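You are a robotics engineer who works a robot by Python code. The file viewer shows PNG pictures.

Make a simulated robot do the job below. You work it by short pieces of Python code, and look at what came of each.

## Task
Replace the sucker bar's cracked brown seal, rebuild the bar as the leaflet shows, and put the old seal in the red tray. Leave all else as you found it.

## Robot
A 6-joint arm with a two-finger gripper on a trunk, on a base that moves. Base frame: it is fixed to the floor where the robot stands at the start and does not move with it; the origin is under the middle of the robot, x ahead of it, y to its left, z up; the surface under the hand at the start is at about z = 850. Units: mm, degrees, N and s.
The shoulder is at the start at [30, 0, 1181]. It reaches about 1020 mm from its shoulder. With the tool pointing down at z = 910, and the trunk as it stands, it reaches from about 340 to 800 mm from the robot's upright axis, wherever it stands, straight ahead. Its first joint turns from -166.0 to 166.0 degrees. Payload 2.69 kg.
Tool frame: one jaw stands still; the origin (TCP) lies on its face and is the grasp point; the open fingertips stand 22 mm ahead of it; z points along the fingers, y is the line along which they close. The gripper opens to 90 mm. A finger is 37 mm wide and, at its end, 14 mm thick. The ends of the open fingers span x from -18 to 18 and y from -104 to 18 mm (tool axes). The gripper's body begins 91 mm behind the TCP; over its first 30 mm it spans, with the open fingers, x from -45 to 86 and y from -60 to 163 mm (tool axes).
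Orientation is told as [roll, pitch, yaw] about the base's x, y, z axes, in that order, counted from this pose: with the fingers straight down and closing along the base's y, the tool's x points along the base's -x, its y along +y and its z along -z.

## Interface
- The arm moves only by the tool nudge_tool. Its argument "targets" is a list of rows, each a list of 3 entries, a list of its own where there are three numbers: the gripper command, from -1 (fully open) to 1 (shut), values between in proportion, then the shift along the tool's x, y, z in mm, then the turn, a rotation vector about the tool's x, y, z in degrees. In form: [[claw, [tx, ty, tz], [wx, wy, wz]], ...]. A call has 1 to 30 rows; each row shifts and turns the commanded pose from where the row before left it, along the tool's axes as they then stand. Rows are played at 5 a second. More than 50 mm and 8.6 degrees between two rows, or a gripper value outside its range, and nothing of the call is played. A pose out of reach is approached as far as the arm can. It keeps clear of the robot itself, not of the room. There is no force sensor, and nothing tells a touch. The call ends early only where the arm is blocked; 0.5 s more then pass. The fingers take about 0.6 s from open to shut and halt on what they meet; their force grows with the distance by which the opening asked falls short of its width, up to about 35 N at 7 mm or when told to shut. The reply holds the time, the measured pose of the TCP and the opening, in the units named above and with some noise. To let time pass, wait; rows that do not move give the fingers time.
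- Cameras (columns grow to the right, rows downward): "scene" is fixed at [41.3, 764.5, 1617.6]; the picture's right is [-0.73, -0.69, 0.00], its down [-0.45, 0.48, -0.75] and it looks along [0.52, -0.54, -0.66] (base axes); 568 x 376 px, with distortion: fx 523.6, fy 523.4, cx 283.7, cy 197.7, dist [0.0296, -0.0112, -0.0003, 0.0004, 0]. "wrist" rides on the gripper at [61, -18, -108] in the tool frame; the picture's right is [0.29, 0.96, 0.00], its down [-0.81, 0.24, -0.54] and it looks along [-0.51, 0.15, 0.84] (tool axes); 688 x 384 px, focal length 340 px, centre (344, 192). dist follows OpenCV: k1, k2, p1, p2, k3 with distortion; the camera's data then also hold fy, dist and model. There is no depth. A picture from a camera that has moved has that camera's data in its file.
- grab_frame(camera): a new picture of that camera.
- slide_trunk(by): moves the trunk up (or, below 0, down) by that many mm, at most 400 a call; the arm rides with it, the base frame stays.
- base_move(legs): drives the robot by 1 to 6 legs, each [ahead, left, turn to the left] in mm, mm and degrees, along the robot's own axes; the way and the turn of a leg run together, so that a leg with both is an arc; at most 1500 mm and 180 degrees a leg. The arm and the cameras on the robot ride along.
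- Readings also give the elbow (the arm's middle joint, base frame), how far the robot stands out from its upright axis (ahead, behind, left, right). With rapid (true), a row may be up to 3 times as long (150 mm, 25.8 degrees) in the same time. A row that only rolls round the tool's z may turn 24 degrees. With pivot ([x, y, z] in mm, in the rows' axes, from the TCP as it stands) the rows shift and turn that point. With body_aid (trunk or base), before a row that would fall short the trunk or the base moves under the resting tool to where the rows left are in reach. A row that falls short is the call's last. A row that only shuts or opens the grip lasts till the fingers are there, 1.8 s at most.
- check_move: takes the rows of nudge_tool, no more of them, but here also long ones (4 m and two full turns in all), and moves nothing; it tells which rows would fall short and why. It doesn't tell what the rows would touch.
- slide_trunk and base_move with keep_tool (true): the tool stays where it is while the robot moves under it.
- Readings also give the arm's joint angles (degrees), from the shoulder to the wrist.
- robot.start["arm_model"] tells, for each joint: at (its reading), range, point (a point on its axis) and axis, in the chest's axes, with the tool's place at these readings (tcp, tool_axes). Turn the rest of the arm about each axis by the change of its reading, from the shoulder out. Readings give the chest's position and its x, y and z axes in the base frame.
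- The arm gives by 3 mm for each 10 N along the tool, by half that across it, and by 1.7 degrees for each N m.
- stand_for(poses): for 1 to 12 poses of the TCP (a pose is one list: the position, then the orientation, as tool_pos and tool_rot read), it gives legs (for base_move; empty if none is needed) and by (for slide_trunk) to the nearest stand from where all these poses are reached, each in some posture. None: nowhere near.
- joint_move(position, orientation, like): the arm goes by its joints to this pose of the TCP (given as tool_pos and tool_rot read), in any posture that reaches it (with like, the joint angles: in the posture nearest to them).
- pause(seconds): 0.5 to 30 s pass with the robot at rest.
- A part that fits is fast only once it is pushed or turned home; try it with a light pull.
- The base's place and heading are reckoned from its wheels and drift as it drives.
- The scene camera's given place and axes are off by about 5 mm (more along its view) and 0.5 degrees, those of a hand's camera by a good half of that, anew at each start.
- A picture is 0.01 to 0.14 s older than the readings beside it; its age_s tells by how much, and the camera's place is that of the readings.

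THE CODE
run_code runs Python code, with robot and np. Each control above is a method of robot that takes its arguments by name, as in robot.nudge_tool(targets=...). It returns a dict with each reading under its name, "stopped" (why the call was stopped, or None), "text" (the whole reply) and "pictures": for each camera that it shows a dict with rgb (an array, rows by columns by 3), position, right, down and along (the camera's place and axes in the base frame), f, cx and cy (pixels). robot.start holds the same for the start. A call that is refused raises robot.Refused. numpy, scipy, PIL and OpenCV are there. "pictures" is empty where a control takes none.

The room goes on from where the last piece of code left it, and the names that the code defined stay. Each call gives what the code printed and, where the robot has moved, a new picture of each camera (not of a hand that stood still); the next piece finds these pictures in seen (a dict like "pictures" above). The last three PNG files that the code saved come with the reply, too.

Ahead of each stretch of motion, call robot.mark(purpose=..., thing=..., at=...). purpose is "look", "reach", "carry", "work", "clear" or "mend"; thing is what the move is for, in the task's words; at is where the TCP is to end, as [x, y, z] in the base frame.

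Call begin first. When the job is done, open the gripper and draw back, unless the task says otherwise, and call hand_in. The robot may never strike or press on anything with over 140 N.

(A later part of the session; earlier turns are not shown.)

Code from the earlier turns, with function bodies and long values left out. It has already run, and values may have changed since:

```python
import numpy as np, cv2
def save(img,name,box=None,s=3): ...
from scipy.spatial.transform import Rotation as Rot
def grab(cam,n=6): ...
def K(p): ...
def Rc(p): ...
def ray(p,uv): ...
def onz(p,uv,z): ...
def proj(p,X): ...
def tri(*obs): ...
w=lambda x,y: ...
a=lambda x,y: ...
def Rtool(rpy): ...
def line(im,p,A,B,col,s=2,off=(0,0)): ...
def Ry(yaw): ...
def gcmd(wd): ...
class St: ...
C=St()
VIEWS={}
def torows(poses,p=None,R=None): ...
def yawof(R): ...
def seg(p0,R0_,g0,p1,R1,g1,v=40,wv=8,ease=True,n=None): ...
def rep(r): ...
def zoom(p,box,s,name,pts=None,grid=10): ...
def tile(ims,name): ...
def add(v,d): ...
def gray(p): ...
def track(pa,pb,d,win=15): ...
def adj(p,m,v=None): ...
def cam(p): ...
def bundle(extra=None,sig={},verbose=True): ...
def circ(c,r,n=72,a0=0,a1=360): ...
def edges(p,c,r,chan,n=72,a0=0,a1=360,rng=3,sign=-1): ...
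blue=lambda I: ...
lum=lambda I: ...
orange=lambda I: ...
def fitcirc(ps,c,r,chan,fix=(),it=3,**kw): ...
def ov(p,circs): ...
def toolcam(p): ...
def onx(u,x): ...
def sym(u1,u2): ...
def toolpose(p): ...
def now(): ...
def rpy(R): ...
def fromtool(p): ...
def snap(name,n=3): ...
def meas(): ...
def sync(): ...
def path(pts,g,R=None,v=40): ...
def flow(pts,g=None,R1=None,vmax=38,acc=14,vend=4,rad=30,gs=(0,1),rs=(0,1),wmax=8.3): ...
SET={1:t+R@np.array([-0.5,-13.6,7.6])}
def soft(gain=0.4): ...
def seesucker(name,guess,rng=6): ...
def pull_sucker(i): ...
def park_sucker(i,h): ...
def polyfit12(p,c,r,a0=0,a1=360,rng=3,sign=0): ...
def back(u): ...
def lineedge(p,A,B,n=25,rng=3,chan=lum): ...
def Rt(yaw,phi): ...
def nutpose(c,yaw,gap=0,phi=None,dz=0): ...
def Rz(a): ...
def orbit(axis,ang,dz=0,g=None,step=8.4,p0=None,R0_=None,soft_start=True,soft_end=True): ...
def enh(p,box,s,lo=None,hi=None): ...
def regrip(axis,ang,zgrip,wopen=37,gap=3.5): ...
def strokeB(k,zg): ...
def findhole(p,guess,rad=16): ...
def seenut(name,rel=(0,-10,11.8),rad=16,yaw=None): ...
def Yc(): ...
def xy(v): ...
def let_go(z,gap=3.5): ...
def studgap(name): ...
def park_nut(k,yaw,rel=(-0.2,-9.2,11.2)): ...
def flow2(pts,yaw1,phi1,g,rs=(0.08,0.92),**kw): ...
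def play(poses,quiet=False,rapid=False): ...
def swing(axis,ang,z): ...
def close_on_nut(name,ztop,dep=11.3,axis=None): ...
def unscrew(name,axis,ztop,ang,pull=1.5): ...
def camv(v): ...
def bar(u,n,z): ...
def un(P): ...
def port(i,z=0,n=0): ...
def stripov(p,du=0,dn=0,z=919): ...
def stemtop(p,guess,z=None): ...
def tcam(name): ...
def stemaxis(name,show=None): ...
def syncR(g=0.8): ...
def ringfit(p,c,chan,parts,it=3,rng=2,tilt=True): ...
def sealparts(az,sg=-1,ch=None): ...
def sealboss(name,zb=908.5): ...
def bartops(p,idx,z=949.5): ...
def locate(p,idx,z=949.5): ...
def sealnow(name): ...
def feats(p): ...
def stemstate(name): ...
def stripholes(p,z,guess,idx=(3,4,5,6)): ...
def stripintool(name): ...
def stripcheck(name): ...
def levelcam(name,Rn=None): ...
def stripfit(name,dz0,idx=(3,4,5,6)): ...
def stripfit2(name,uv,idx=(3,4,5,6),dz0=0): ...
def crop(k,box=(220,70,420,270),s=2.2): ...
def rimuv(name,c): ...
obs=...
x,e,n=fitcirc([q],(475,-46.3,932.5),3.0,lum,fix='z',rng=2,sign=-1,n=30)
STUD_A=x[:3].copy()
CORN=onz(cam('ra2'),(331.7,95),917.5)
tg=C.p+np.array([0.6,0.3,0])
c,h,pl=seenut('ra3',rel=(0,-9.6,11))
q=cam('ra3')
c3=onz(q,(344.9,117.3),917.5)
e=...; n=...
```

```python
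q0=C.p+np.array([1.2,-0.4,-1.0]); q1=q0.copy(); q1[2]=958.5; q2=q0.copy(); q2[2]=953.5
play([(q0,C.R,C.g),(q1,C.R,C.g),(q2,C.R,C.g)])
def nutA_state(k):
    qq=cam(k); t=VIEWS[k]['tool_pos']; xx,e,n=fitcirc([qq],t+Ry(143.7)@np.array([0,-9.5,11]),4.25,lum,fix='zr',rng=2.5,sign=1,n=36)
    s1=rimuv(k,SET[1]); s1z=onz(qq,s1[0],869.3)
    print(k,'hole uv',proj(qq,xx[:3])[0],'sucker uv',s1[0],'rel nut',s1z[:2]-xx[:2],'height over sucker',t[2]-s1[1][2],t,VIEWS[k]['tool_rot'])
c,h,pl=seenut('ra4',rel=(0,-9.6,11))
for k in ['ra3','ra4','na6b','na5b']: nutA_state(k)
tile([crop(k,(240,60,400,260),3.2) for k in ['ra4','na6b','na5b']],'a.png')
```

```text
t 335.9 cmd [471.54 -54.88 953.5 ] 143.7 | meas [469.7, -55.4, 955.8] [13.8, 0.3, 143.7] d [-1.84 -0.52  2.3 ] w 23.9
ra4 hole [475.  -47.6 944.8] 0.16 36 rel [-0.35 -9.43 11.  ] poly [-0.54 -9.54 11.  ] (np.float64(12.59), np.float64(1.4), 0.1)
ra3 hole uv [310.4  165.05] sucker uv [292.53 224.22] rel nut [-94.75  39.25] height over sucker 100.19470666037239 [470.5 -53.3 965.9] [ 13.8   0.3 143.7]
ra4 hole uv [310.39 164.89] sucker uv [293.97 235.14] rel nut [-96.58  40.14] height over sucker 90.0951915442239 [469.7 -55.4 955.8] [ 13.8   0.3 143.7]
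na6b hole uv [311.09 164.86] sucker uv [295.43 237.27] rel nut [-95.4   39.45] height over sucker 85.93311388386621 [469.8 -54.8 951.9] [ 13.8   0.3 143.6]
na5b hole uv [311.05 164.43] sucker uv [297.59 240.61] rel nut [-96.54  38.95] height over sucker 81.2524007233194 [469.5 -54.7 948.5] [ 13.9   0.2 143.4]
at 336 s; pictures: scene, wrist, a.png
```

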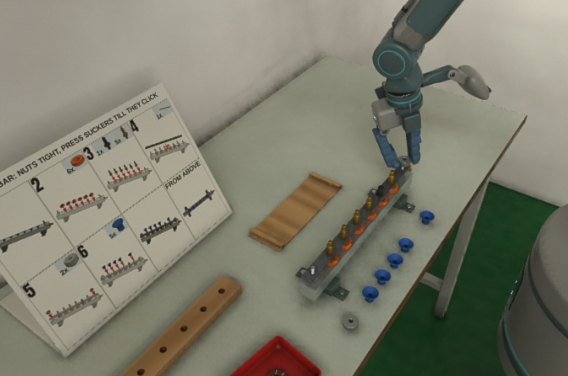

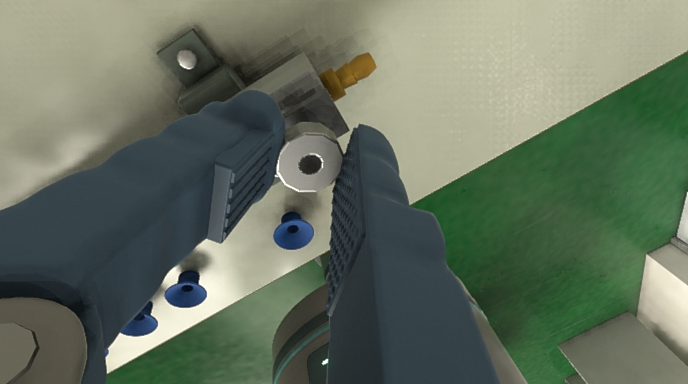

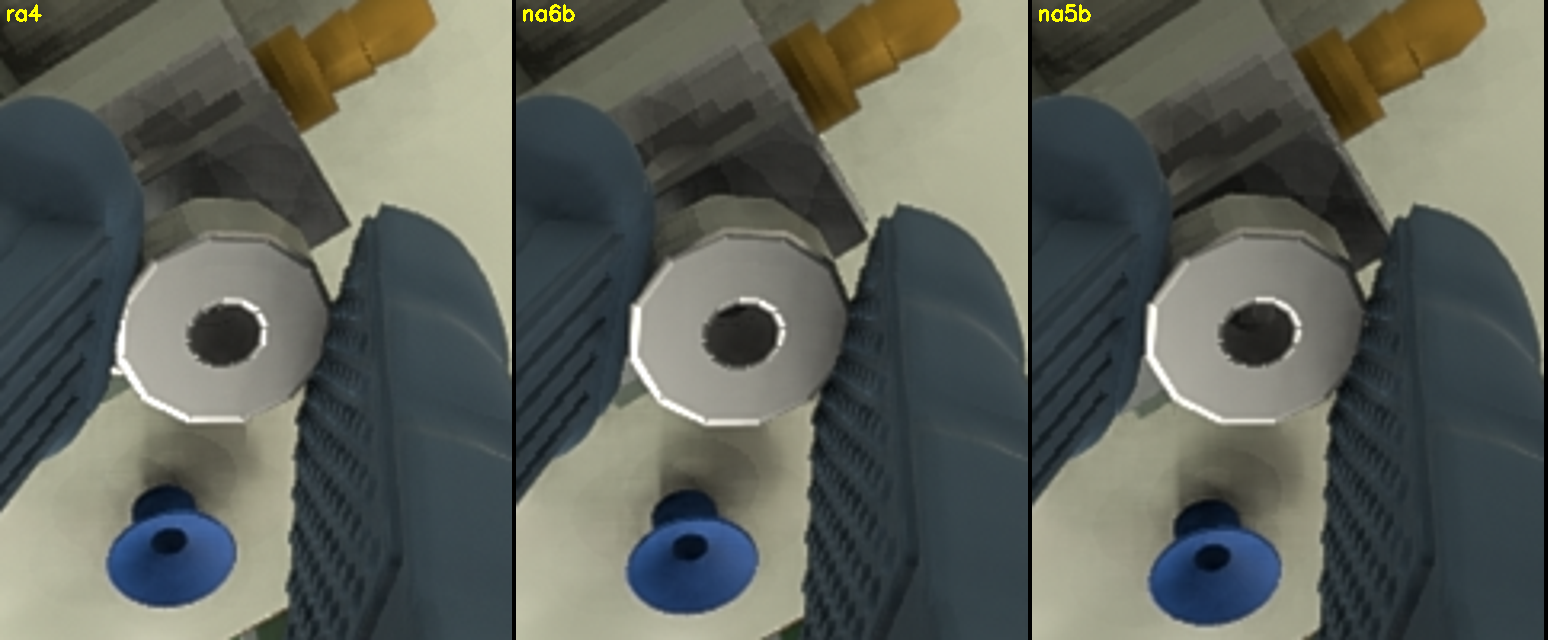

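```python
robot.mark(purpose='work',thing='nut (inlet end)',at=[483.5,-53,946])
ax=np.array([476.3,-47.1])
q2=xy(ax)-Yc()@xy([-0.3,-9.55]); q2[2]=944.6
q1=0.5*(C.p+q2); q1[2]=948.5
o=orbit(ax,-270,dz=-1.1,step=10,p0=q2)
play([(q1,C.R,C.g),(q2,C.R,C.g)]+o,rapid=True); C.yaw=-126.3
print(C.last['joint angles'],C.last['chest position'])
c,h,pl=seenut('ra5',rel=(0,-9.6,11))
tile([crop(k,(240,60,400,260),3.2) for k in ['ra5','na6a','na5a']],'a.png')
```

```text
t 342.3 cmd [484.17 -52.51 943.5 ] -126.3 | meas [484.0, -50.6, 949.8] [14.1, 0.2, -126.0] d [-0.17  1.91  6.3 ] w 24.4
[2.6, 29.0, 0.0, 129.7, -39.1, 11.9, 161.1] [1.9, 0.2, 1181.0]
ra5 hole [476.41 -45.13 938.8 ] 0.15 36 rel [-0.09 -9.36 11.  ] poly [ 0.13 -9.37 11.  ] (np.float64(13.12), np.float64(2.6), 0.11)
at 342 s; pictures: scene, wrist, a.png
```

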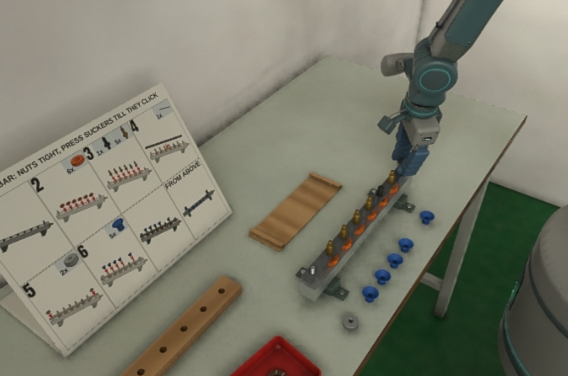

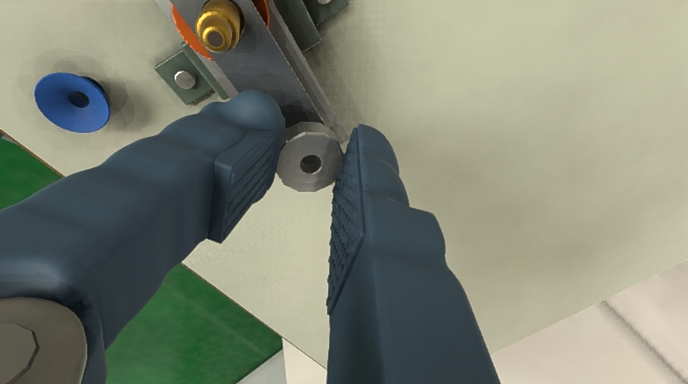

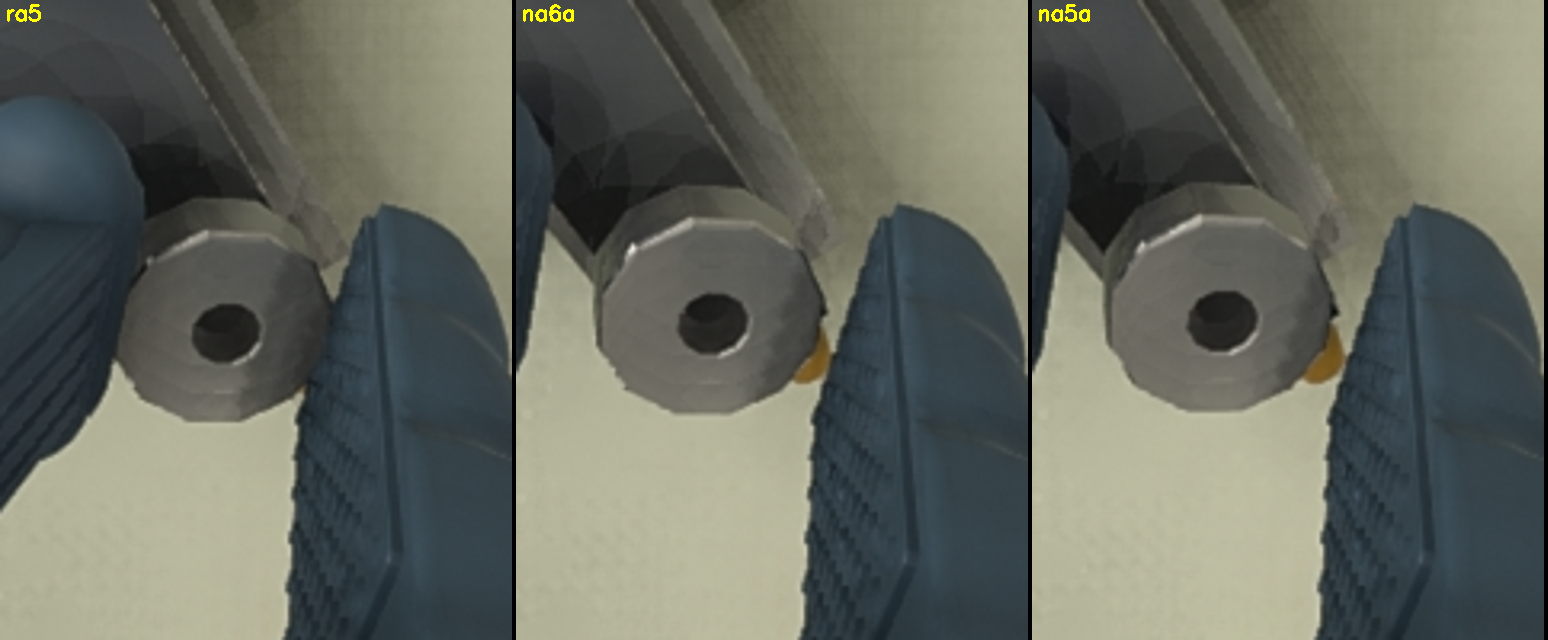

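```python
def holeview(k,s=9,lo=20,hi=90,rel=None):
    q=cam(k); t=VIEWS[k]['tool_pos']; yaw=VIEWS[k]['tool_rot'][2]
    g=t+Ry(yaw)@np.array([0,-9.5 if VIEWS[k]['w']<30 else -12.5,11.5]); u=findhole(q,g,16); u=np.round(u).astype(int)
    im=enh(VIEWS[k],(u[0]-16,u[1]-15,u[0]+16,u[1]+15),s,lo,hi); cv2.putText(im,k,(5,285-30),0,0.7,(255,0,0),2); return im
snap('ra5',12)
tile([holeview(k) for k in ['na3a','na4a','na5a','na6a','ra5']],'a.png')
for k in ['na1','na2a','na3a','na4a','na5a','na6a','ra5']:
    q=cam(k); t=VIEWS[k]['tool_pos']; yaw=VIEWS[k]['tool_rot'][2]
    g=t+Ry(yaw)@np.array([0,-9.5 if VIEWS[k]['w']<30 else -12.5,11.5]); g=onz(q,findhole(q,g,16),g[2])
    xx,e,n=fitcirc([q],g,4.25,lum,fix='zr',rng=2.5,sign=1,n=36)
    s1=rimuv(k,SET[1]); st,e2,n2=fitcirc([q],port(1,949.5),1.85,lum,fix='zr',rng=4,sign=1,n=24)
    print(k,proj(q,xx[:3])[0],s1[0],s1[1],round(s1[2],2),proj(q,st[:3])[0],round(e2,2),n2,t)
```

```text
na1 [303.62 160.87] [ 61.38 107.41] [378.8   -7.42 868.68] 0.06 [196.17  36.05] 0.1 24 [483.6 -54.7 944.3]
na2a [307.53 159.66] [ 61.61 100.59] [379.05  -6.5  870.03] 0.05 [201.92  28.25] 0.09 24 [482.4 -54.6 944.5]
na3a [293.34 166.98] [ 53.05 109.6 ] [378.4   -7.68 869.12] 0.06 [180.44  41.26] 0.16 24 [487.5 -55.1 945.9]
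na4a [301.31 161.82] [ 61.16 105.14] [379.4   -6.86 868.2 ] 0.07 [194.74  34.43] 0.1 24 [485.4 -53.9 947.3]
na5a [299.58 160.53] [ 61.24 104.74] [380.47  -6.52 869.63] 0.08 [192.23  32.77] 0.12 24 [487.  -53.9 950.7]
na6a [301.68 161.38] [ 63.51 104.28] [378.18  -8.09 869.62] 0.07 [194.91  31.72] 0.19 24 [484.3 -55.1 950.8]
ra5 [310.66 164.24] [ 73.45 104.25] [381.    -6.21 868.28] 0.06 [212.58  42.42] 0.21 15 [484.  -50.6 949.8]
at 342 s; pictures: a.png
```

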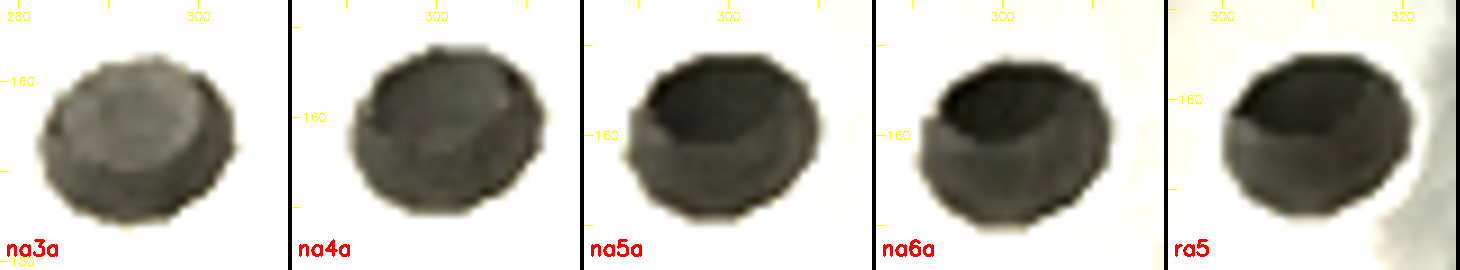

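```python
def screw(name,axis,ztop,ang,zrel=None,back=None,dep=10.8):
    back=ang if back is None else back
    let_go(C.p[2]+0.5 if zrel is None else zrel)
    swing(axis,back,ztop+11.8)
    ax=close_on_nut(name+'a',ztop,dep=dep,axis=axis); z0=meas()[0][2]
    play(orbit(ax,-ang,dz=-1.5*ang/360-0.2,step=10),rapid=True); print('chest',C.last['chest position'],'sink',round(meas()[0][2]-z0,1))
    seenut(name+'b',rel=(0,-9.5,11)); return ax
ax=np.array([476.0,-47.1])
ax=screw('ra6',ax,937.0,270,zrel=947.0)
ax=screw('ra7',ax,935.9,270)
tile([holeview(k) for k in ['ra5','ra6b','ra7b','na3a','na4a']],'a.png')
```

```text
ra6a hole [474.99 -46.13 937.44] 0.18 35 rel [ -1.28 -13.05  13.56] poly [ -1.21 -13.02  13.56] (np.float64(13.22), np.float64(2.1), 0.07)
t 350.2 cmd [469.67 -54.84 947.8 ] 143.7 | meas [471.4, -55.2, 947.4] [13.8, 0.2, 143.8] d [ 1.73 -0.36 -0.4 ] w 24.6
axis [475.61 -46.92]
t 356.3 cmd [483.53 -52.86 946.47] -126.3 | meas [482.9, -51.0, 948.7] [14.2, 0.2, -126.4] d [-0.63  1.86  2.23] w 24.5
chest [2.8, -0.1, 1180.7] sink 1.3
ra6b hole [475.43 -45.55 937.7 ] 0.1 36 rel [-0.03 -9.25 11.  ] poly [ 0.26 -9.26 11.  ] (np.float64(13.26), np.float64(2.0), 0.08)
ra7a hole [474.44 -46.89 936.32] 0.24 36 rel [ -0.94 -13.34  13.48] poly [ -0.61 -13.34  13.48] (np.float64(13.37), np.float64(1.9), 0.08)
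t 364.4 cmd [469.23 -54.48 946.7 ] 143.7 | meas [469.5, -55.0, 947.3] [14.0, 0.1, 143.7] d [ 0.27 -0.52  0.6 ] w 24.8
axis [475.17 -46.57]
t 370.5 cmd [483.09 -52.51 945.37] -126.3 | meas [482.4, -52.4, 947.5] [14.1, 0.3, -126.7] d [-0.69  0.11  2.13] w 24.8
chest [2.9, 0.5, 1180.9] sink 0.2
ra7b hole [474.84 -47.02 936.5 ] 0.09 36 rel [-0.14 -9.28 11.  ] poly [ 0.1  -9.21 11.  ] (np.float64(13.26), np.float64(1.7), 0.08)
at 370 s; pictures: scene, wrist, a.png
```

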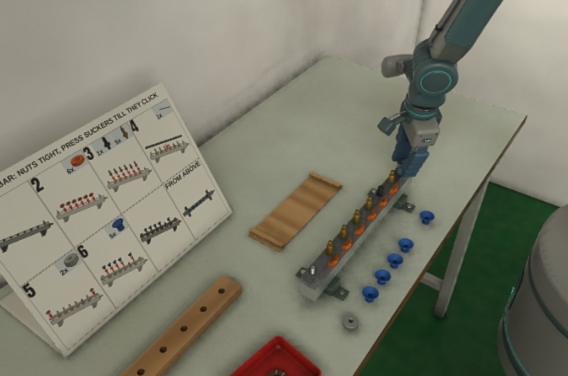

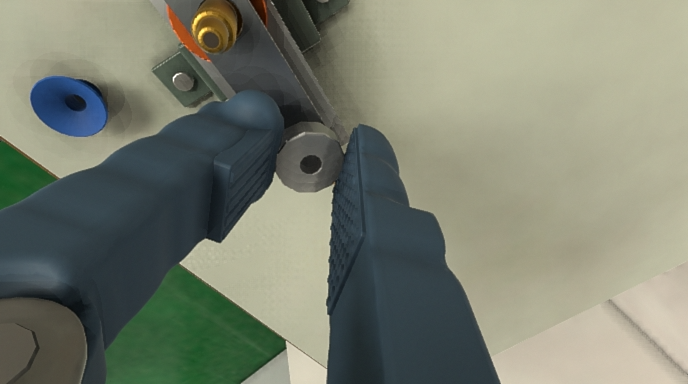

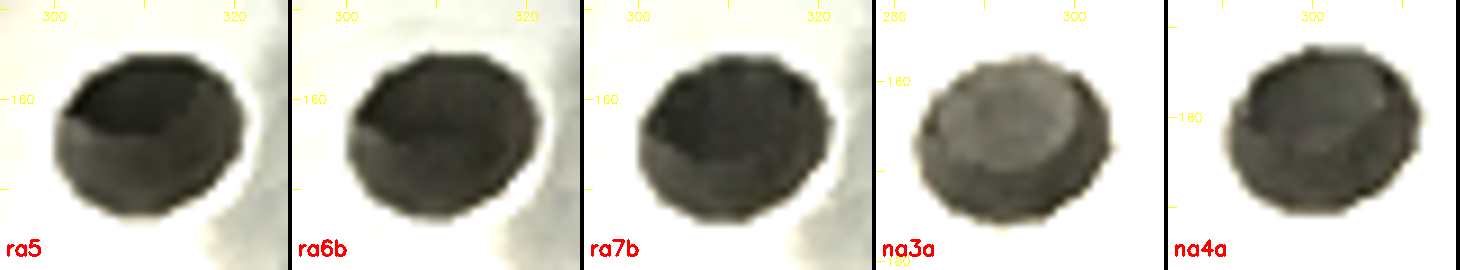

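```python
ax=screw('ra8',ax,935.2,270)
ax=screw('ra9',ax,934.1,270)
tile([holeview(k,hi=130) for k in ['ra8b','ra9b','na3a','na2a','na1']],'a.png')
```

```text
ra8a hole [475.78 -46.97 935.22] 0.21 36 rel [ -0.2  -13.92  11.88] poly [ -0.01 -13.88  11.88] (np.float64(13.06), np.float64(2.4), 0.15)
t 378.7 cmd [469.35 -54.12 946.  ] 143.7 | meas [469.4, -52.9, 946.8] [14.1, 0.4, 143.6] d [0.05 1.22 0.8 ] w 24.2
axis [475.29 -46.2 ]
t 384.8 cmd [483.21 -52.14 944.67] -126.3 | meas [482.7, -51.9, 946.5] [14.2, 0.2, -126.6] d [-0.51  0.24  1.83] w 24.2
chest [2.5, 0.6, 1180.2] sink -0.3
ra8b hole [475.3  -46.17 935.5 ] 0.09 36 rel [ 0.23 -9.36 11.  ] poly [ 0.41 -9.25 11.  ] (np.float64(13.23), np.float64(2.4), 0.12)
ra9a hole [474.46 -47.03 934.58] 0.24 36 rel [ -0.56 -13.7   13.72] poly [ -0.47 -13.6   13.72] (np.float64(13.17), np.float64(2.5), 0.06)
t 392.8 cmd [469.22 -53.73 944.9 ] 143.7 | meas [470.6, -54.7, 946.1] [14.0, 0.2, 143.8] d [ 1.38 -0.97  1.2 ] w 24.8
axis [475.16 -45.81]
t 398.9 cmd [483.08 -51.75 943.57] -126.3 | meas [482.3, -53.2, 946.1] [14.0, 0.2, -126.5] d [-0.78 -1.45  2.53] w 24.8
chest [3.7, 0.2, 1181.3] sink 0.0
ra9b hole [475.   -47.39 935.1 ] 0.08 36 rel [ 0.36 -9.32 11.  ] poly [ 0.64 -9.29 11.  ] (np.float64(13.25), np.float64(2.4), 0.11)
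at 399 s; pictures: scene, wrist, a.png
```

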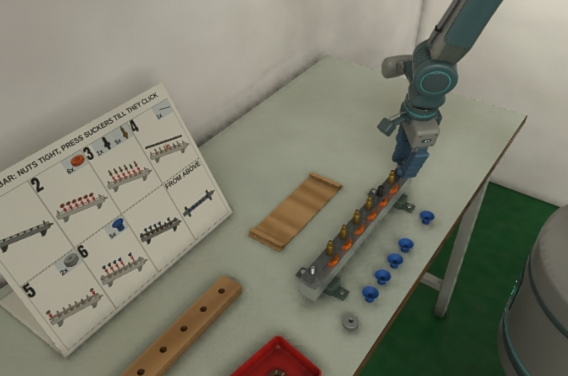

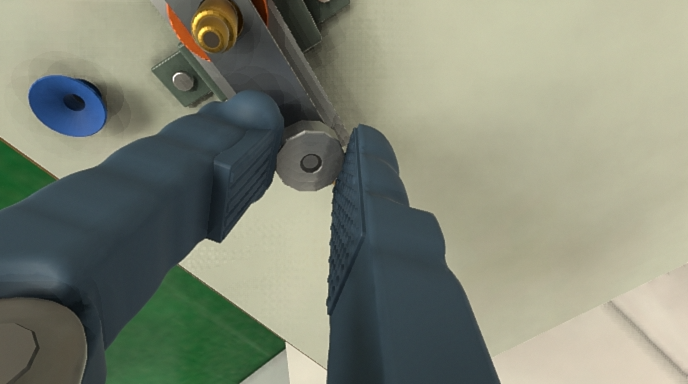

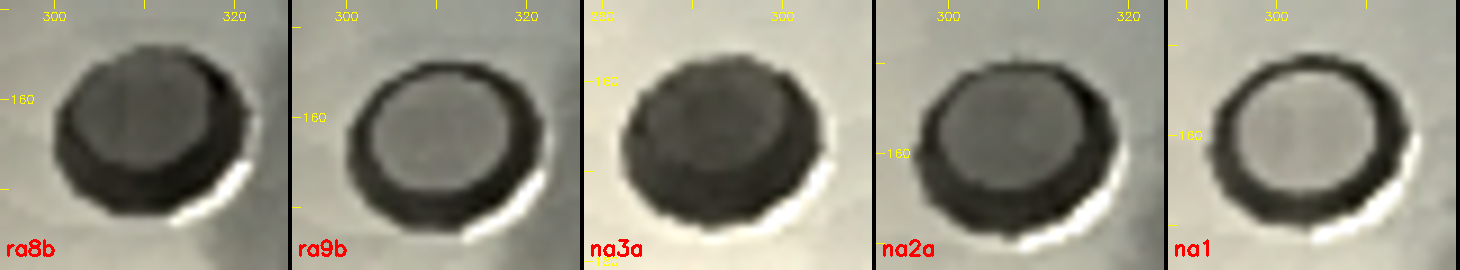

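```python
def studdepth(k):
    q=cam(k); t=VIEWS[k]['tool_pos']; yaw=VIEWS[k]['tool_rot'][2]
    g=t+Ry(yaw)@np.array([0,-9.5 if VIEWS[k]['w']<30 else -12.5,11.5]); g=onz(q,findhole(q,g,16),g[2])
    pl=polyfit12(q,g,13.5,rng=2.5)
    xx,e,n=fitcirc([q],pl[0],4.25,lum,fix='z',rng=1.6,sign=1,n=48)
    st,e2,n2=fitcirc([q],xx[:3]+0.4*(q['position']-xx[:3])*[1,1,0]/70,3.0,lum,fix='z',rng=1.6,sign=-1,n=48)
    d=(q['position']-xx[:3]); hd=np.linalg.norm(d[:2]); off=(st[:2]-xx[:2])@d[:2]/hd
    print(k,'depth',round(off*d[2]/hd,2),'r',round(xx[3],2),round(st[3],2),'e',round(e,2),round(e2,2),n,n2,'flats',pl[2],'yaw',yaw)
for k in ['na1','na1b','na2a','na2b','na3a','ra8a','ra8b','ra9a','ra9b','nb1','nb2','nb3']:
    try: studdepth(k)
    except Exception as ex: print(k,ex)
```

```text
na1 depth 0.83 r 4.18 2.98 e 0.06 0.04 48 48 flats 23.8 yaw -126.6
na1b depth 1.73 r 4.59 2.95 e 0.04 0.05 47 48 flats 24.7 yaw 143.5
na2a depth 1.51 r 4.28 2.92 e 0.04 0.06 48 47 flats 24.8 yaw -125.9
na2b depth 2.63 r 4.64 2.9 e 0.05 0.06 48 38 flats 24.3 yaw 143.7
na3a depth 2.53 r 4.21 2.89 e 0.04 0.03 48 24 flats 10.2 yaw -126.5
ra8a depth 3.05 r 4.52 2.87 e 0.04 0.04 47 39 flats 2.6 yaw 143.7
ra8b depth 1.78 r 4.17 2.82 e 0.05 0.06 48 34 flats 2.4 yaw -126.6
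ra9a depth 1.99 r 4.47 2.82 e 0.04 0.06 48 48 flats 2.5 yaw 143.8
ra9b depth 1.08 r 4.19 2.94 e 0.06 0.05 48 48 flats 2.4 yaw -126.5
nb1 depth 0.89 r 4.24 2.97 e 0.04 0.03 48 48 flats 23.5 yaw 53.5
nb2 depth 0.89 r 4.26 2.99 e 0.03 0.04 48 48 flats 24.6 yaw 53.5
nb3 depth 1.29 r 4.24 2.93 e 0.05 0.04 48 48 flats 2.3 yaw -126.7
at 399 s; pictures: none, as the robot has not moved
```

```python
ax=np.array([475.3,-46.4])
let_go(C.p[2]+0.8)
swing(ax,180,933.2+11.8); C.yaw=53.7
ax=close_on_nut('ra10a',933.0,dep=10.8,axis=ax)
c,h,pl=seenut('ra10b',rel=(0,-9.5,11))
play(orbit(ax,-105,dz=-0.4,step=8.4)); C.yaw-=105
c,h,pl=seenut('ra10c',rel=(0,-9.5,11)); studdepth('ra10c')
print(C.last['joint angles'])
tile([crop(k,(240,100,380,220),4) for k in ['ra10b','ra10c']],'a.png')
```

```text
ra10a hole [475.4  -46.59 933.24] 0.05 36 rel [ -1.62 -10.97  12.96] poly [ -1.39 -11.17  12.96] (np.float64(13.49), np.float64(1.6), 0.06)
t 405.5 cmd [466.91 -39.2  943.8 ] 53.7 | meas [467.3, -42.8, 944.6] [13.8, -0.3, 53.6] d [ 0.39 -3.6   0.8 ] w 24.2
axis [474.83 -45.14]
ra10b hole [474.81 -48.3  933.6 ] 0.07 36 rel [-0.01 -9.31 11.  ] poly [-0.06 -9.26 11.  ] (np.float64(12.99), np.float64(1.3), 0.19)
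t 408.5 cmd [482.62 -39.03 943.4 ] -51.3 | meas [481.0, -41.3, 945.8] [14.0, 0.2, -51.2] d [-1.62 -2.27  2.4 ] w 24.2
ra10c hole [473.57 -46.91 934.8 ] 0.08 36 rel [ 0.27 -9.3  11.  ] poly [ 0.43 -9.18 11.  ] (np.float64(13.12), np.float64(18.6), 0.1)
ra10c depth 0.7 r 4.18 2.97 e 0.06 0.04 48 48 flats 18.6 yaw -51.2
[10.8, 30.3, 0.0, 128.2, 41.8, 16.3, 0.5]
at 409 s; pictures: scene, wrist, a.png
```

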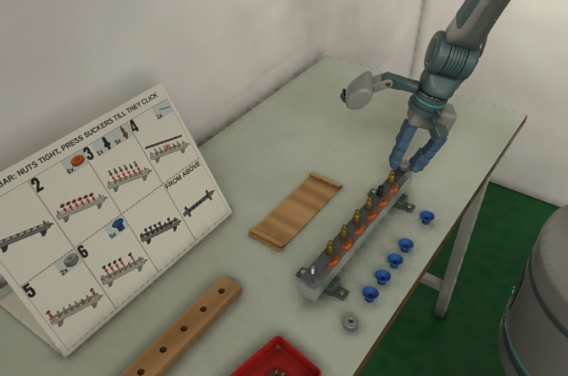

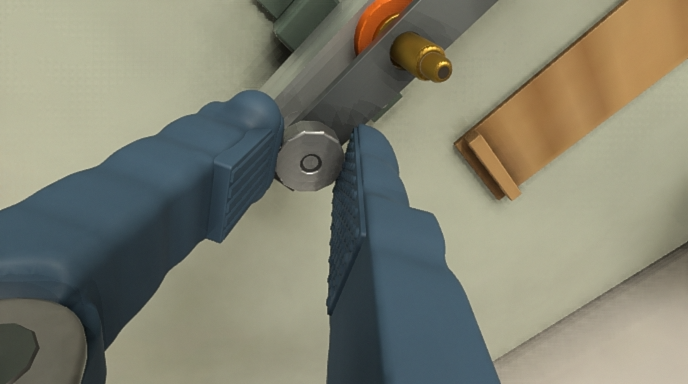

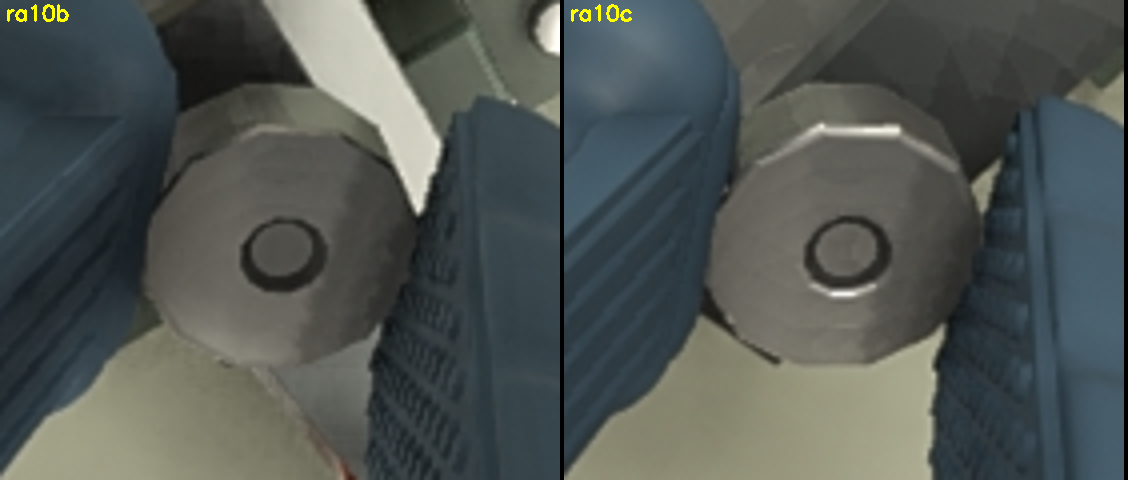

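```python
ax=np.array([474.9,-45.9])
q=xy(ax)-Yc()@xy([0.1,-9.6]); q[2]=C.p[2]
o=orbit(ax,-20,dz=0,step=6,p0=q)
play(o); C.yaw-=20
c,h,pl=seenut('ra10d',rel=(0,-9.5,11)); studdepth('ra10d')
tile([crop(k,(240,100,380,220),4) for k in ['ra10c','ra10d']],'a.png')
```

```text
t 409.9 cmd [484.03 -42.92 943.4 ] -71.3 | meas [484.6, -45.1, 945.6] [14.2, -0.4, -70.9] d [ 0.57 -2.18  2.2 ] w 25.6
ra10d hole [474.58 -46.2  934.6 ] 0.09 36 rel [ 2.17 -9.84 11.  ] poly [ 2.39 -9.66 11.  ] (np.float64(13.14), np.float64(6.6), 0.12)
ra10d depth 0.73 r 4.16 2.95 e 0.07 0.03 48 48 flats 6.6 yaw -70.9
at 410 s; pictures: scene, wrist, a.png
```

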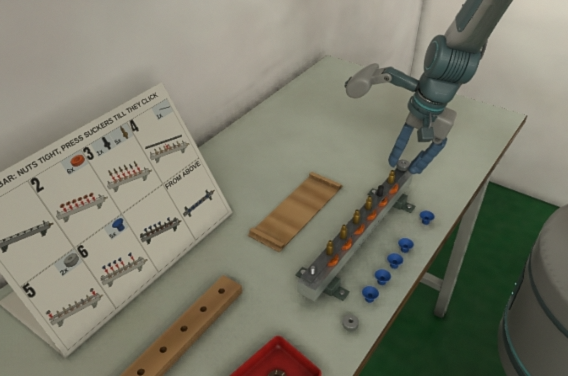

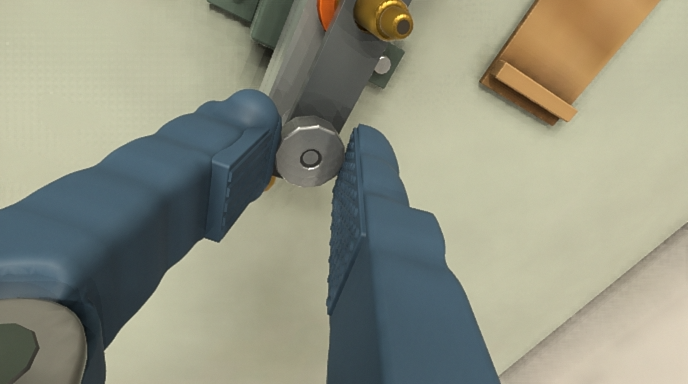

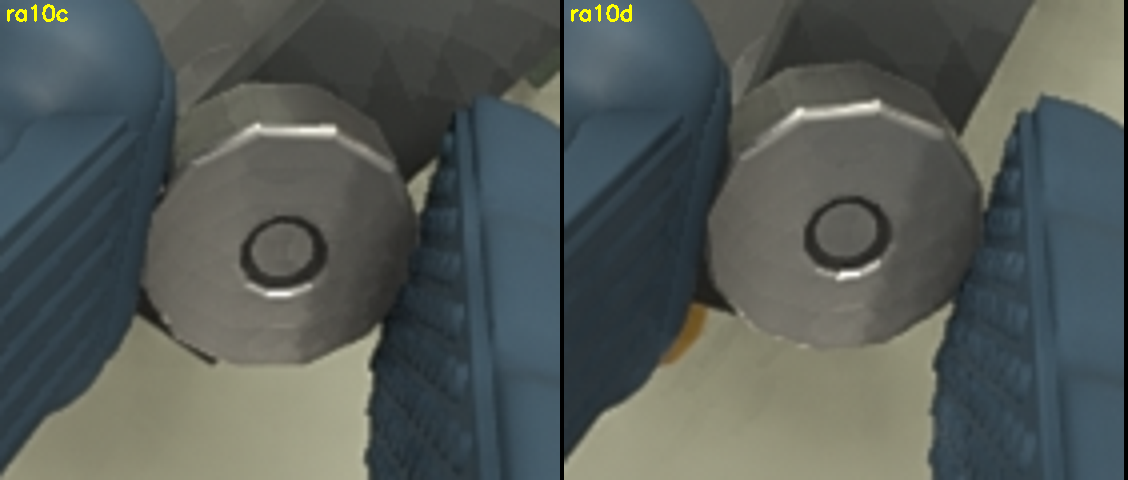

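```python
play(orbit(ax,-12,dz=0,step=5)); C.yaw-=12
c,h,pl=seenut('ra10e',rel=(2,-9.5,11)); studdepth('ra10e')
tile([crop(k,(240,100,380,220),4) for k in ['ra10d','ra10e']],'a.png')
```

```text
t 411.1 cmd [484.45 -44.88 943.4 ] -83.3 | meas [485.4, -46.4, 945.7] [14.0, -0.1, -83.0] d [ 0.95 -1.52  2.3 ] w 26.0
ra10e hole [474.96 -45.34 934.7 ] 0.13 36 rel [  2.27 -10.24  11.  ] poly [  2.43 -10.36  11.  ] (np.float64(13.18), np.float64(6.6), 0.13)
ra10e depth 0.7 r 4.13 2.95 e 0.04 0.04 48 48 flats 6.6 yaw -83.0
at 411 s; pictures: scene, wrist, a.png
```

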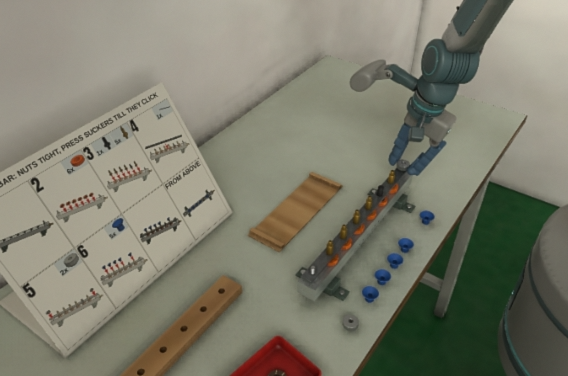

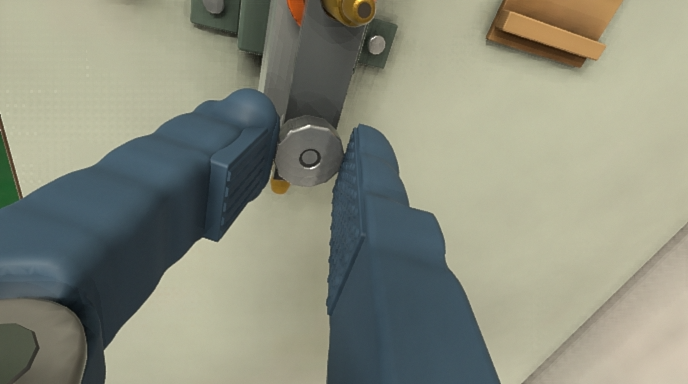

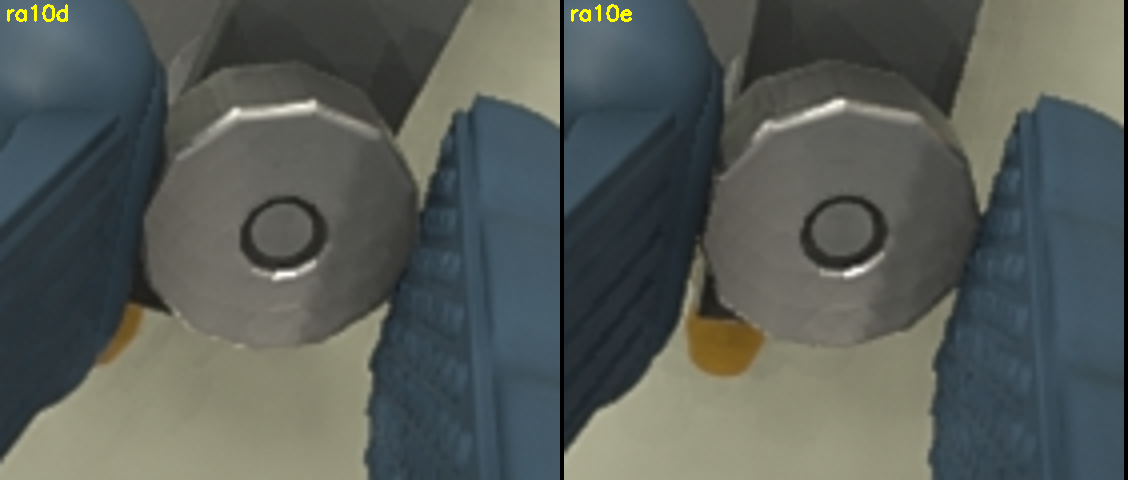

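```python
robot.mark(purpose='clear',thing='nut (inlet end)',at=[488,-44,1000])
let_go(C.p[2]+0.8)
up=C.p.copy(); up[2]=1005
tgt=np.array([327.4,291.0,897.])
robot.mark(purpose='reach',thing='nut (far end)',at=[329.4,293.7,877])
C.yaw=-83.3
ps=flow2([up,[345,250,1003],[327.4,291.0,950],tgt],143.7,14,gcmd(37),rs=(0.07,0.9),rad=[25,50,30])
for q,R_,g_ in ps: print(q,un(q),round(yawof(R_),1))
print(robot.check_move(targets=torows(ps[:30]))['text'])
```

```text
[487.92 -44.47 956.05] [-175.16   12.82  956.05] -83.3
[487.92 -44.47 970.83] [-175.16   12.82  970.83] -83.3
[487.75 -44.13 985.58] [-174.79   12.71  985.58] -79.8
[485.15 -38.76 998.79] [-169.1    10.92  998.79] -71.6
[ 479.33  -26.78 1004.53] [-156.39    6.93 1004.53] -63.4
[ 472.89  -13.5  1004.79] [-142.31    2.51 1004.79] -55.2
[ 466.44   -0.21 1004.7 ] [-128.22   -1.92 1004.7 ] -47.0
[ 459.99   13.08 1004.61] [-114.12   -6.35 1004.61] -38.8
[ 453.54   26.37 1004.52] [-100.03  -10.78 1004.52] -30.6
[ 447.09   39.66 1004.43] [ -85.94  -15.21 1004.43] -22.4
[ 440.64   52.95 1004.34] [ -71.84  -19.63 1004.34] -14.2
[ 434.19   66.24 1004.25] [ -57.75  -24.06 1004.25] -6.0
[ 427.74   79.53 1004.16] [ -43.65  -28.49 1004.16] 2.2
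[ 421.29   92.82 1004.07] [ -29.56  -32.92 1004.07] 10.4
[ 414.84  106.11 1003.98] [ -15.47  -37.34 1003.98] 18.6
[ 408.38  119.41 1003.89] [  -1.37  -41.77 1003.89] 26.8
[ 401.93  132.7  1003.8 ] [  12.72  -46.2  1003.8 ] 35.0
[ 395.48  145.99 1003.71] [  26.82  -50.63 1003.71] 43.2
[ 389.03  159.28 1003.62] [  40.91  -55.05 1003.62] 51.4
[ 382.58  172.57 1003.53] [  55.01  -59.48 1003.53] 59.6
[ 376.13  185.86 1003.44] [  69.1   -63.91 1003.44] 67.8
[ 369.68  199.15 1003.35] [  83.19  -68.34 1003.35] 76.0
[ 363.24  212.44 1003.05] [  97.29  -72.75 1003.05] 84.2
[ 356.88  225.68 1001.53] [ 111.31  -77.1  1001.53] 92.4
[350.69 238.7  998.35] [125.1  -81.31 998.35] 100.6
[344.89 251.14 992.95] [138.26 -85.22 992.95] 108.8
[339.74 262.45 985.02] [150.21 -88.65 985.02] 117.0
[335.56 271.98 974.58] [160.25 -91.38 974.58] 125.2
[332.09 280.07 962.74] [168.76 -93.63 962.74] 133.4
[329.51 286.1  949.52] [175.1  -95.3  949.52] 141.5
[327.94 289.75 935.32] [178.94 -96.31 935.32] 143.7
[327.41 290.99 920.63] [180.25 -96.66 920.63] 143.7
[327.4 291.  905.9] [180.26 -96.66 905.9 ] 143.7
[327.4 291.  897. ] [180.26 -96.66 897.  ] 143.7
every row is in reach
at 412 s; pictures: scene, wrist
```

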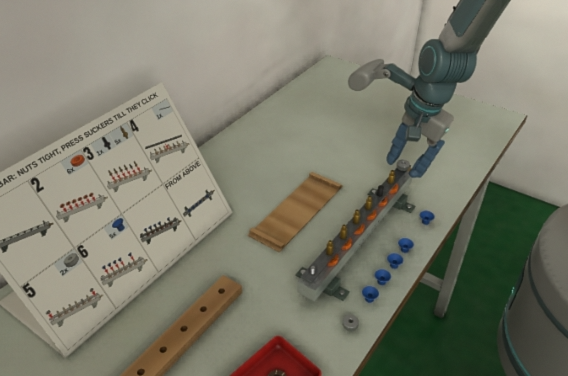

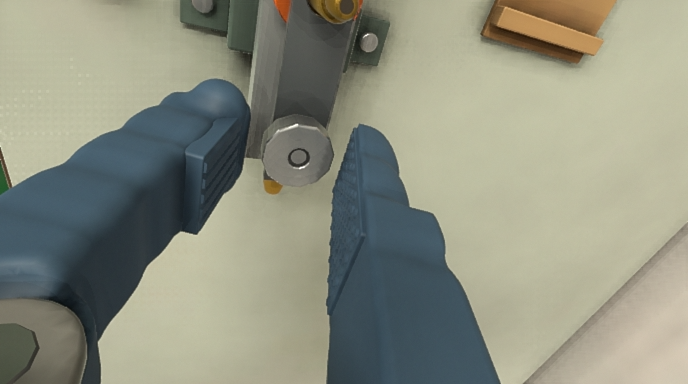

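```python
from scipy.spatial.transform import Slerp
def resample(ps,n):
    P=np.array([C.p]+[p[0] for p in ps]); Rs=Rot.from_matrix([C.R]+[p[1] for p in ps]); G=np.array([C.g]+[p[2] for p in ps]); T=np.arange(len(P)); sl=Slerp(T,Rs)
    return [(np.array([np.interp(t,T,P[:,j]) for j in range(3)]),sl(t).as_matrix(),float(np.interp(t,T,G))) for t in np.linspace(0,T[-1],n+1)[1:]]
seenut('ra11',rel=(2,-13,12))
ps2=resample(ps,27)
play(ps2,rapid=True); C.yaw=143.7
c,h,pl=seenut('rb0',rel=(0,-12.5,0.5*(C.p[2]+meas()[0][2])-866.3))
```

```text
ra11 hole [475.55 -45.78 933.7 ] 0.11 36 rel [  1.38 -14.19  12.  ] poly [  1.53 -14.28  12.  ] (np.float64(13.36), np.float64(5.4), 0.09)
t 418.8 cmd [327.4 291.  897. ] 143.7 | meas [329.0, 288.4, 897.3] [14.0, 0.3, 143.5] d [ 1.6 -2.6  0.3] w 37.2
rb0 hole [335.69 300.24 866.45] 0.16 36 rel [ -1.62 -13.51  30.85] poly [ -1.74 -13.81  30.85] (np.float64(12.68), np.float64(1.8), 0.05)
at 419 s; pictures: scene, wrist
```

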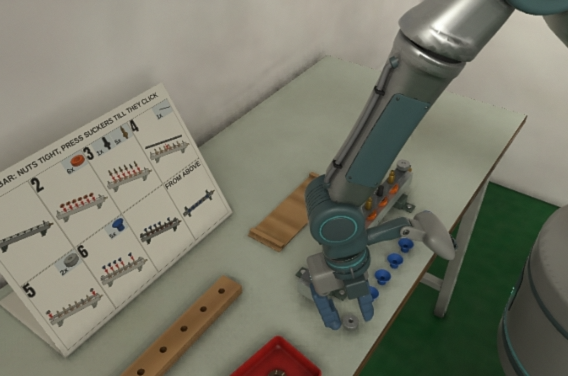

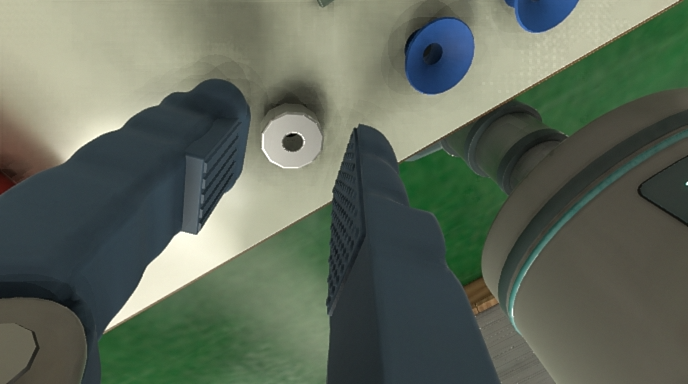

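```python
Y=Yc()
nutc=C.p+Y@xy([-1.5,-13.65])
qa=nutc-Y@xy([0,-12.9]); qa[2]=877.4
qb=nutc-Y@xy([0,-9.6]); qb[2]=877.0
ps=flow([qa],R1=C.R,g=gcmd(36),vend=3)
play(ps+[(qb,C.R,gcmd(32)),(qb,C.R,gcmd(16))])
c,h,pl=seenut('rb1',rel=(0,-9.6,11))
tile([crop(k) for k in ['nBp','ra1','rb1']],'a.png')
```

```text
t 420.5 cmd [328.59 295.15 877.  ] 143.7 | meas [331.1, 294.5, 876.5] [14.1, 0.3, 143.5] d [ 2.51 -0.65 -0.5 ] w 24.6
rb1 hole [335.71 302.47 865.5 ] 0.19 35 rel [-1.   -9.15 11.  ] poly [-1.25 -9.5  11.  ] (np.float64(12.81), np.float64(1.3), 0.08)
at 421 s; pictures: scene, wrist, a.png
```

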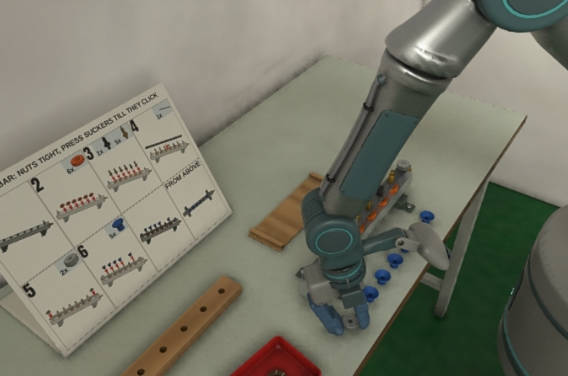

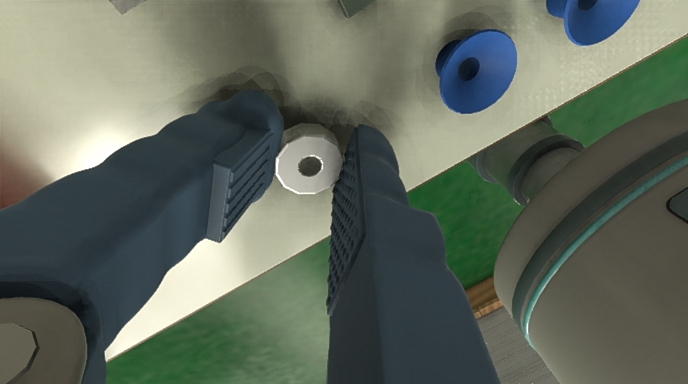

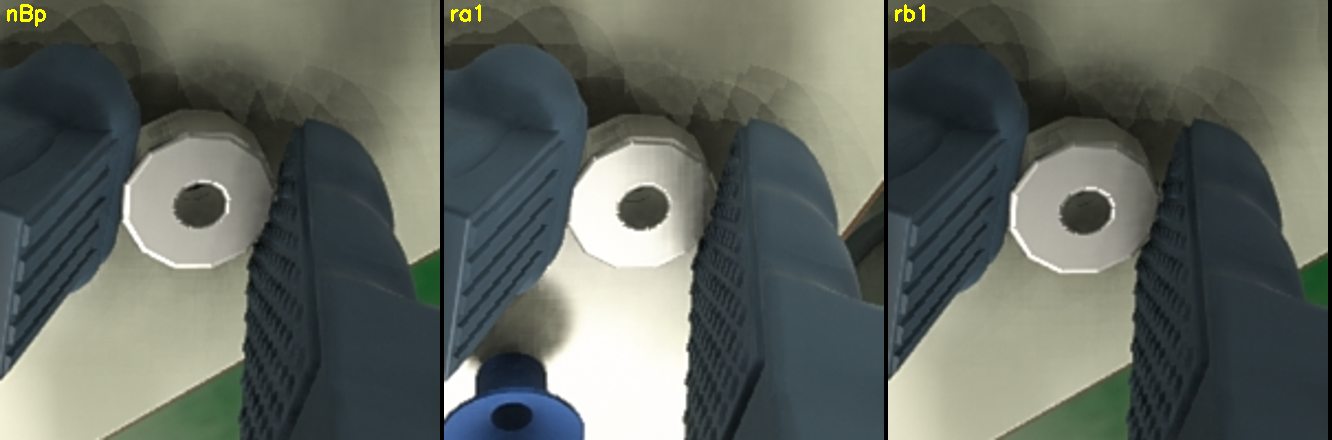

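```python
robot.mark(purpose='carry',thing='nut (far end)',at=[431,294,949])
axB=np.array([423.6,300.0])
tg=xy(axB)-Ry(233.7)@xy([-1.0,-9.4]); tg[2]=988
ps=flow([[328.6,295.1,945],[385,294,990],tg],R1=Rt(233.7,14),rs=(0.1,0.95),rad=[40,30])
for q,R_,g_ in ps: print(q,un(q),round(yawof(R_),1))
play(ps+[ps[-1]]); C.yaw=233.7
c,h,pl=seenut('rb2',rel=(-1,-9.6,11))
p=cam('rb2')
zoom(VIEWS['rb2'],(230,50,400,230),5,'a.png',pts=ov(p,[((423.7,300.2,932.5),3.0)]))
zoom(VIEWS['nb12b'],(0,0,688,384),1.5,'b.png',grid=20)
```

```text
[328.59 295.14 887.46] [184.18 -94.87 887.46] 143.7
[328.59 295.13 900.86] [184.17 -94.87 900.86] 147.2
[329.03 295.12 914.25] [184.09 -94.45 914.25] 155.1
[331.17 295.06 927.46] [183.73 -92.33 927.46] 163.0
[335.45 294.97 940.14] [183.01 -88.12 940.14] 170.9
[342.02 294.84 951.79] [181.91 -81.64 951.79] 178.8
[350.65 294.67 962.  ] [180.47 -73.12 962.  ] -173.3
[360.82 294.47 970.71] [178.78 -63.09 970.71] -165.4
[371.82 294.32 978.34] [177.02 -52.23 978.34] -157.5
[383.93 294.3  984.04] [175.22 -40.26 984.04] -149.6
[396.84 294.42 987.54] [173.44 -27.47 987.54] -141.7
[410.17 294.68 988.78] [171.73 -14.25 988.78] -133.8
[423.52 295.02 988.35] [170.11  -0.99 988.35] -126.3
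[431.77 295.24 988.  ] [169.12   7.2  988.  ] -126.3
t 423.8 cmd [431.77 295.24 988.  ] -126.3 | meas [433.5, 293.5, 988.8] [14.2, 0.2, -126.9] d [ 1.73 -1.74  0.8 ] w 24.6
rb2 hole [425.61 298.2  977.8 ] 0.1 36 rel [-0.88 -9.14 11.  ] poly [-0.94 -9.2  11.  ] (np.float64(13.04), np.float64(0.7), 0.12)
at 424 s; pictures: scene, wrist, a.png, b.png
```

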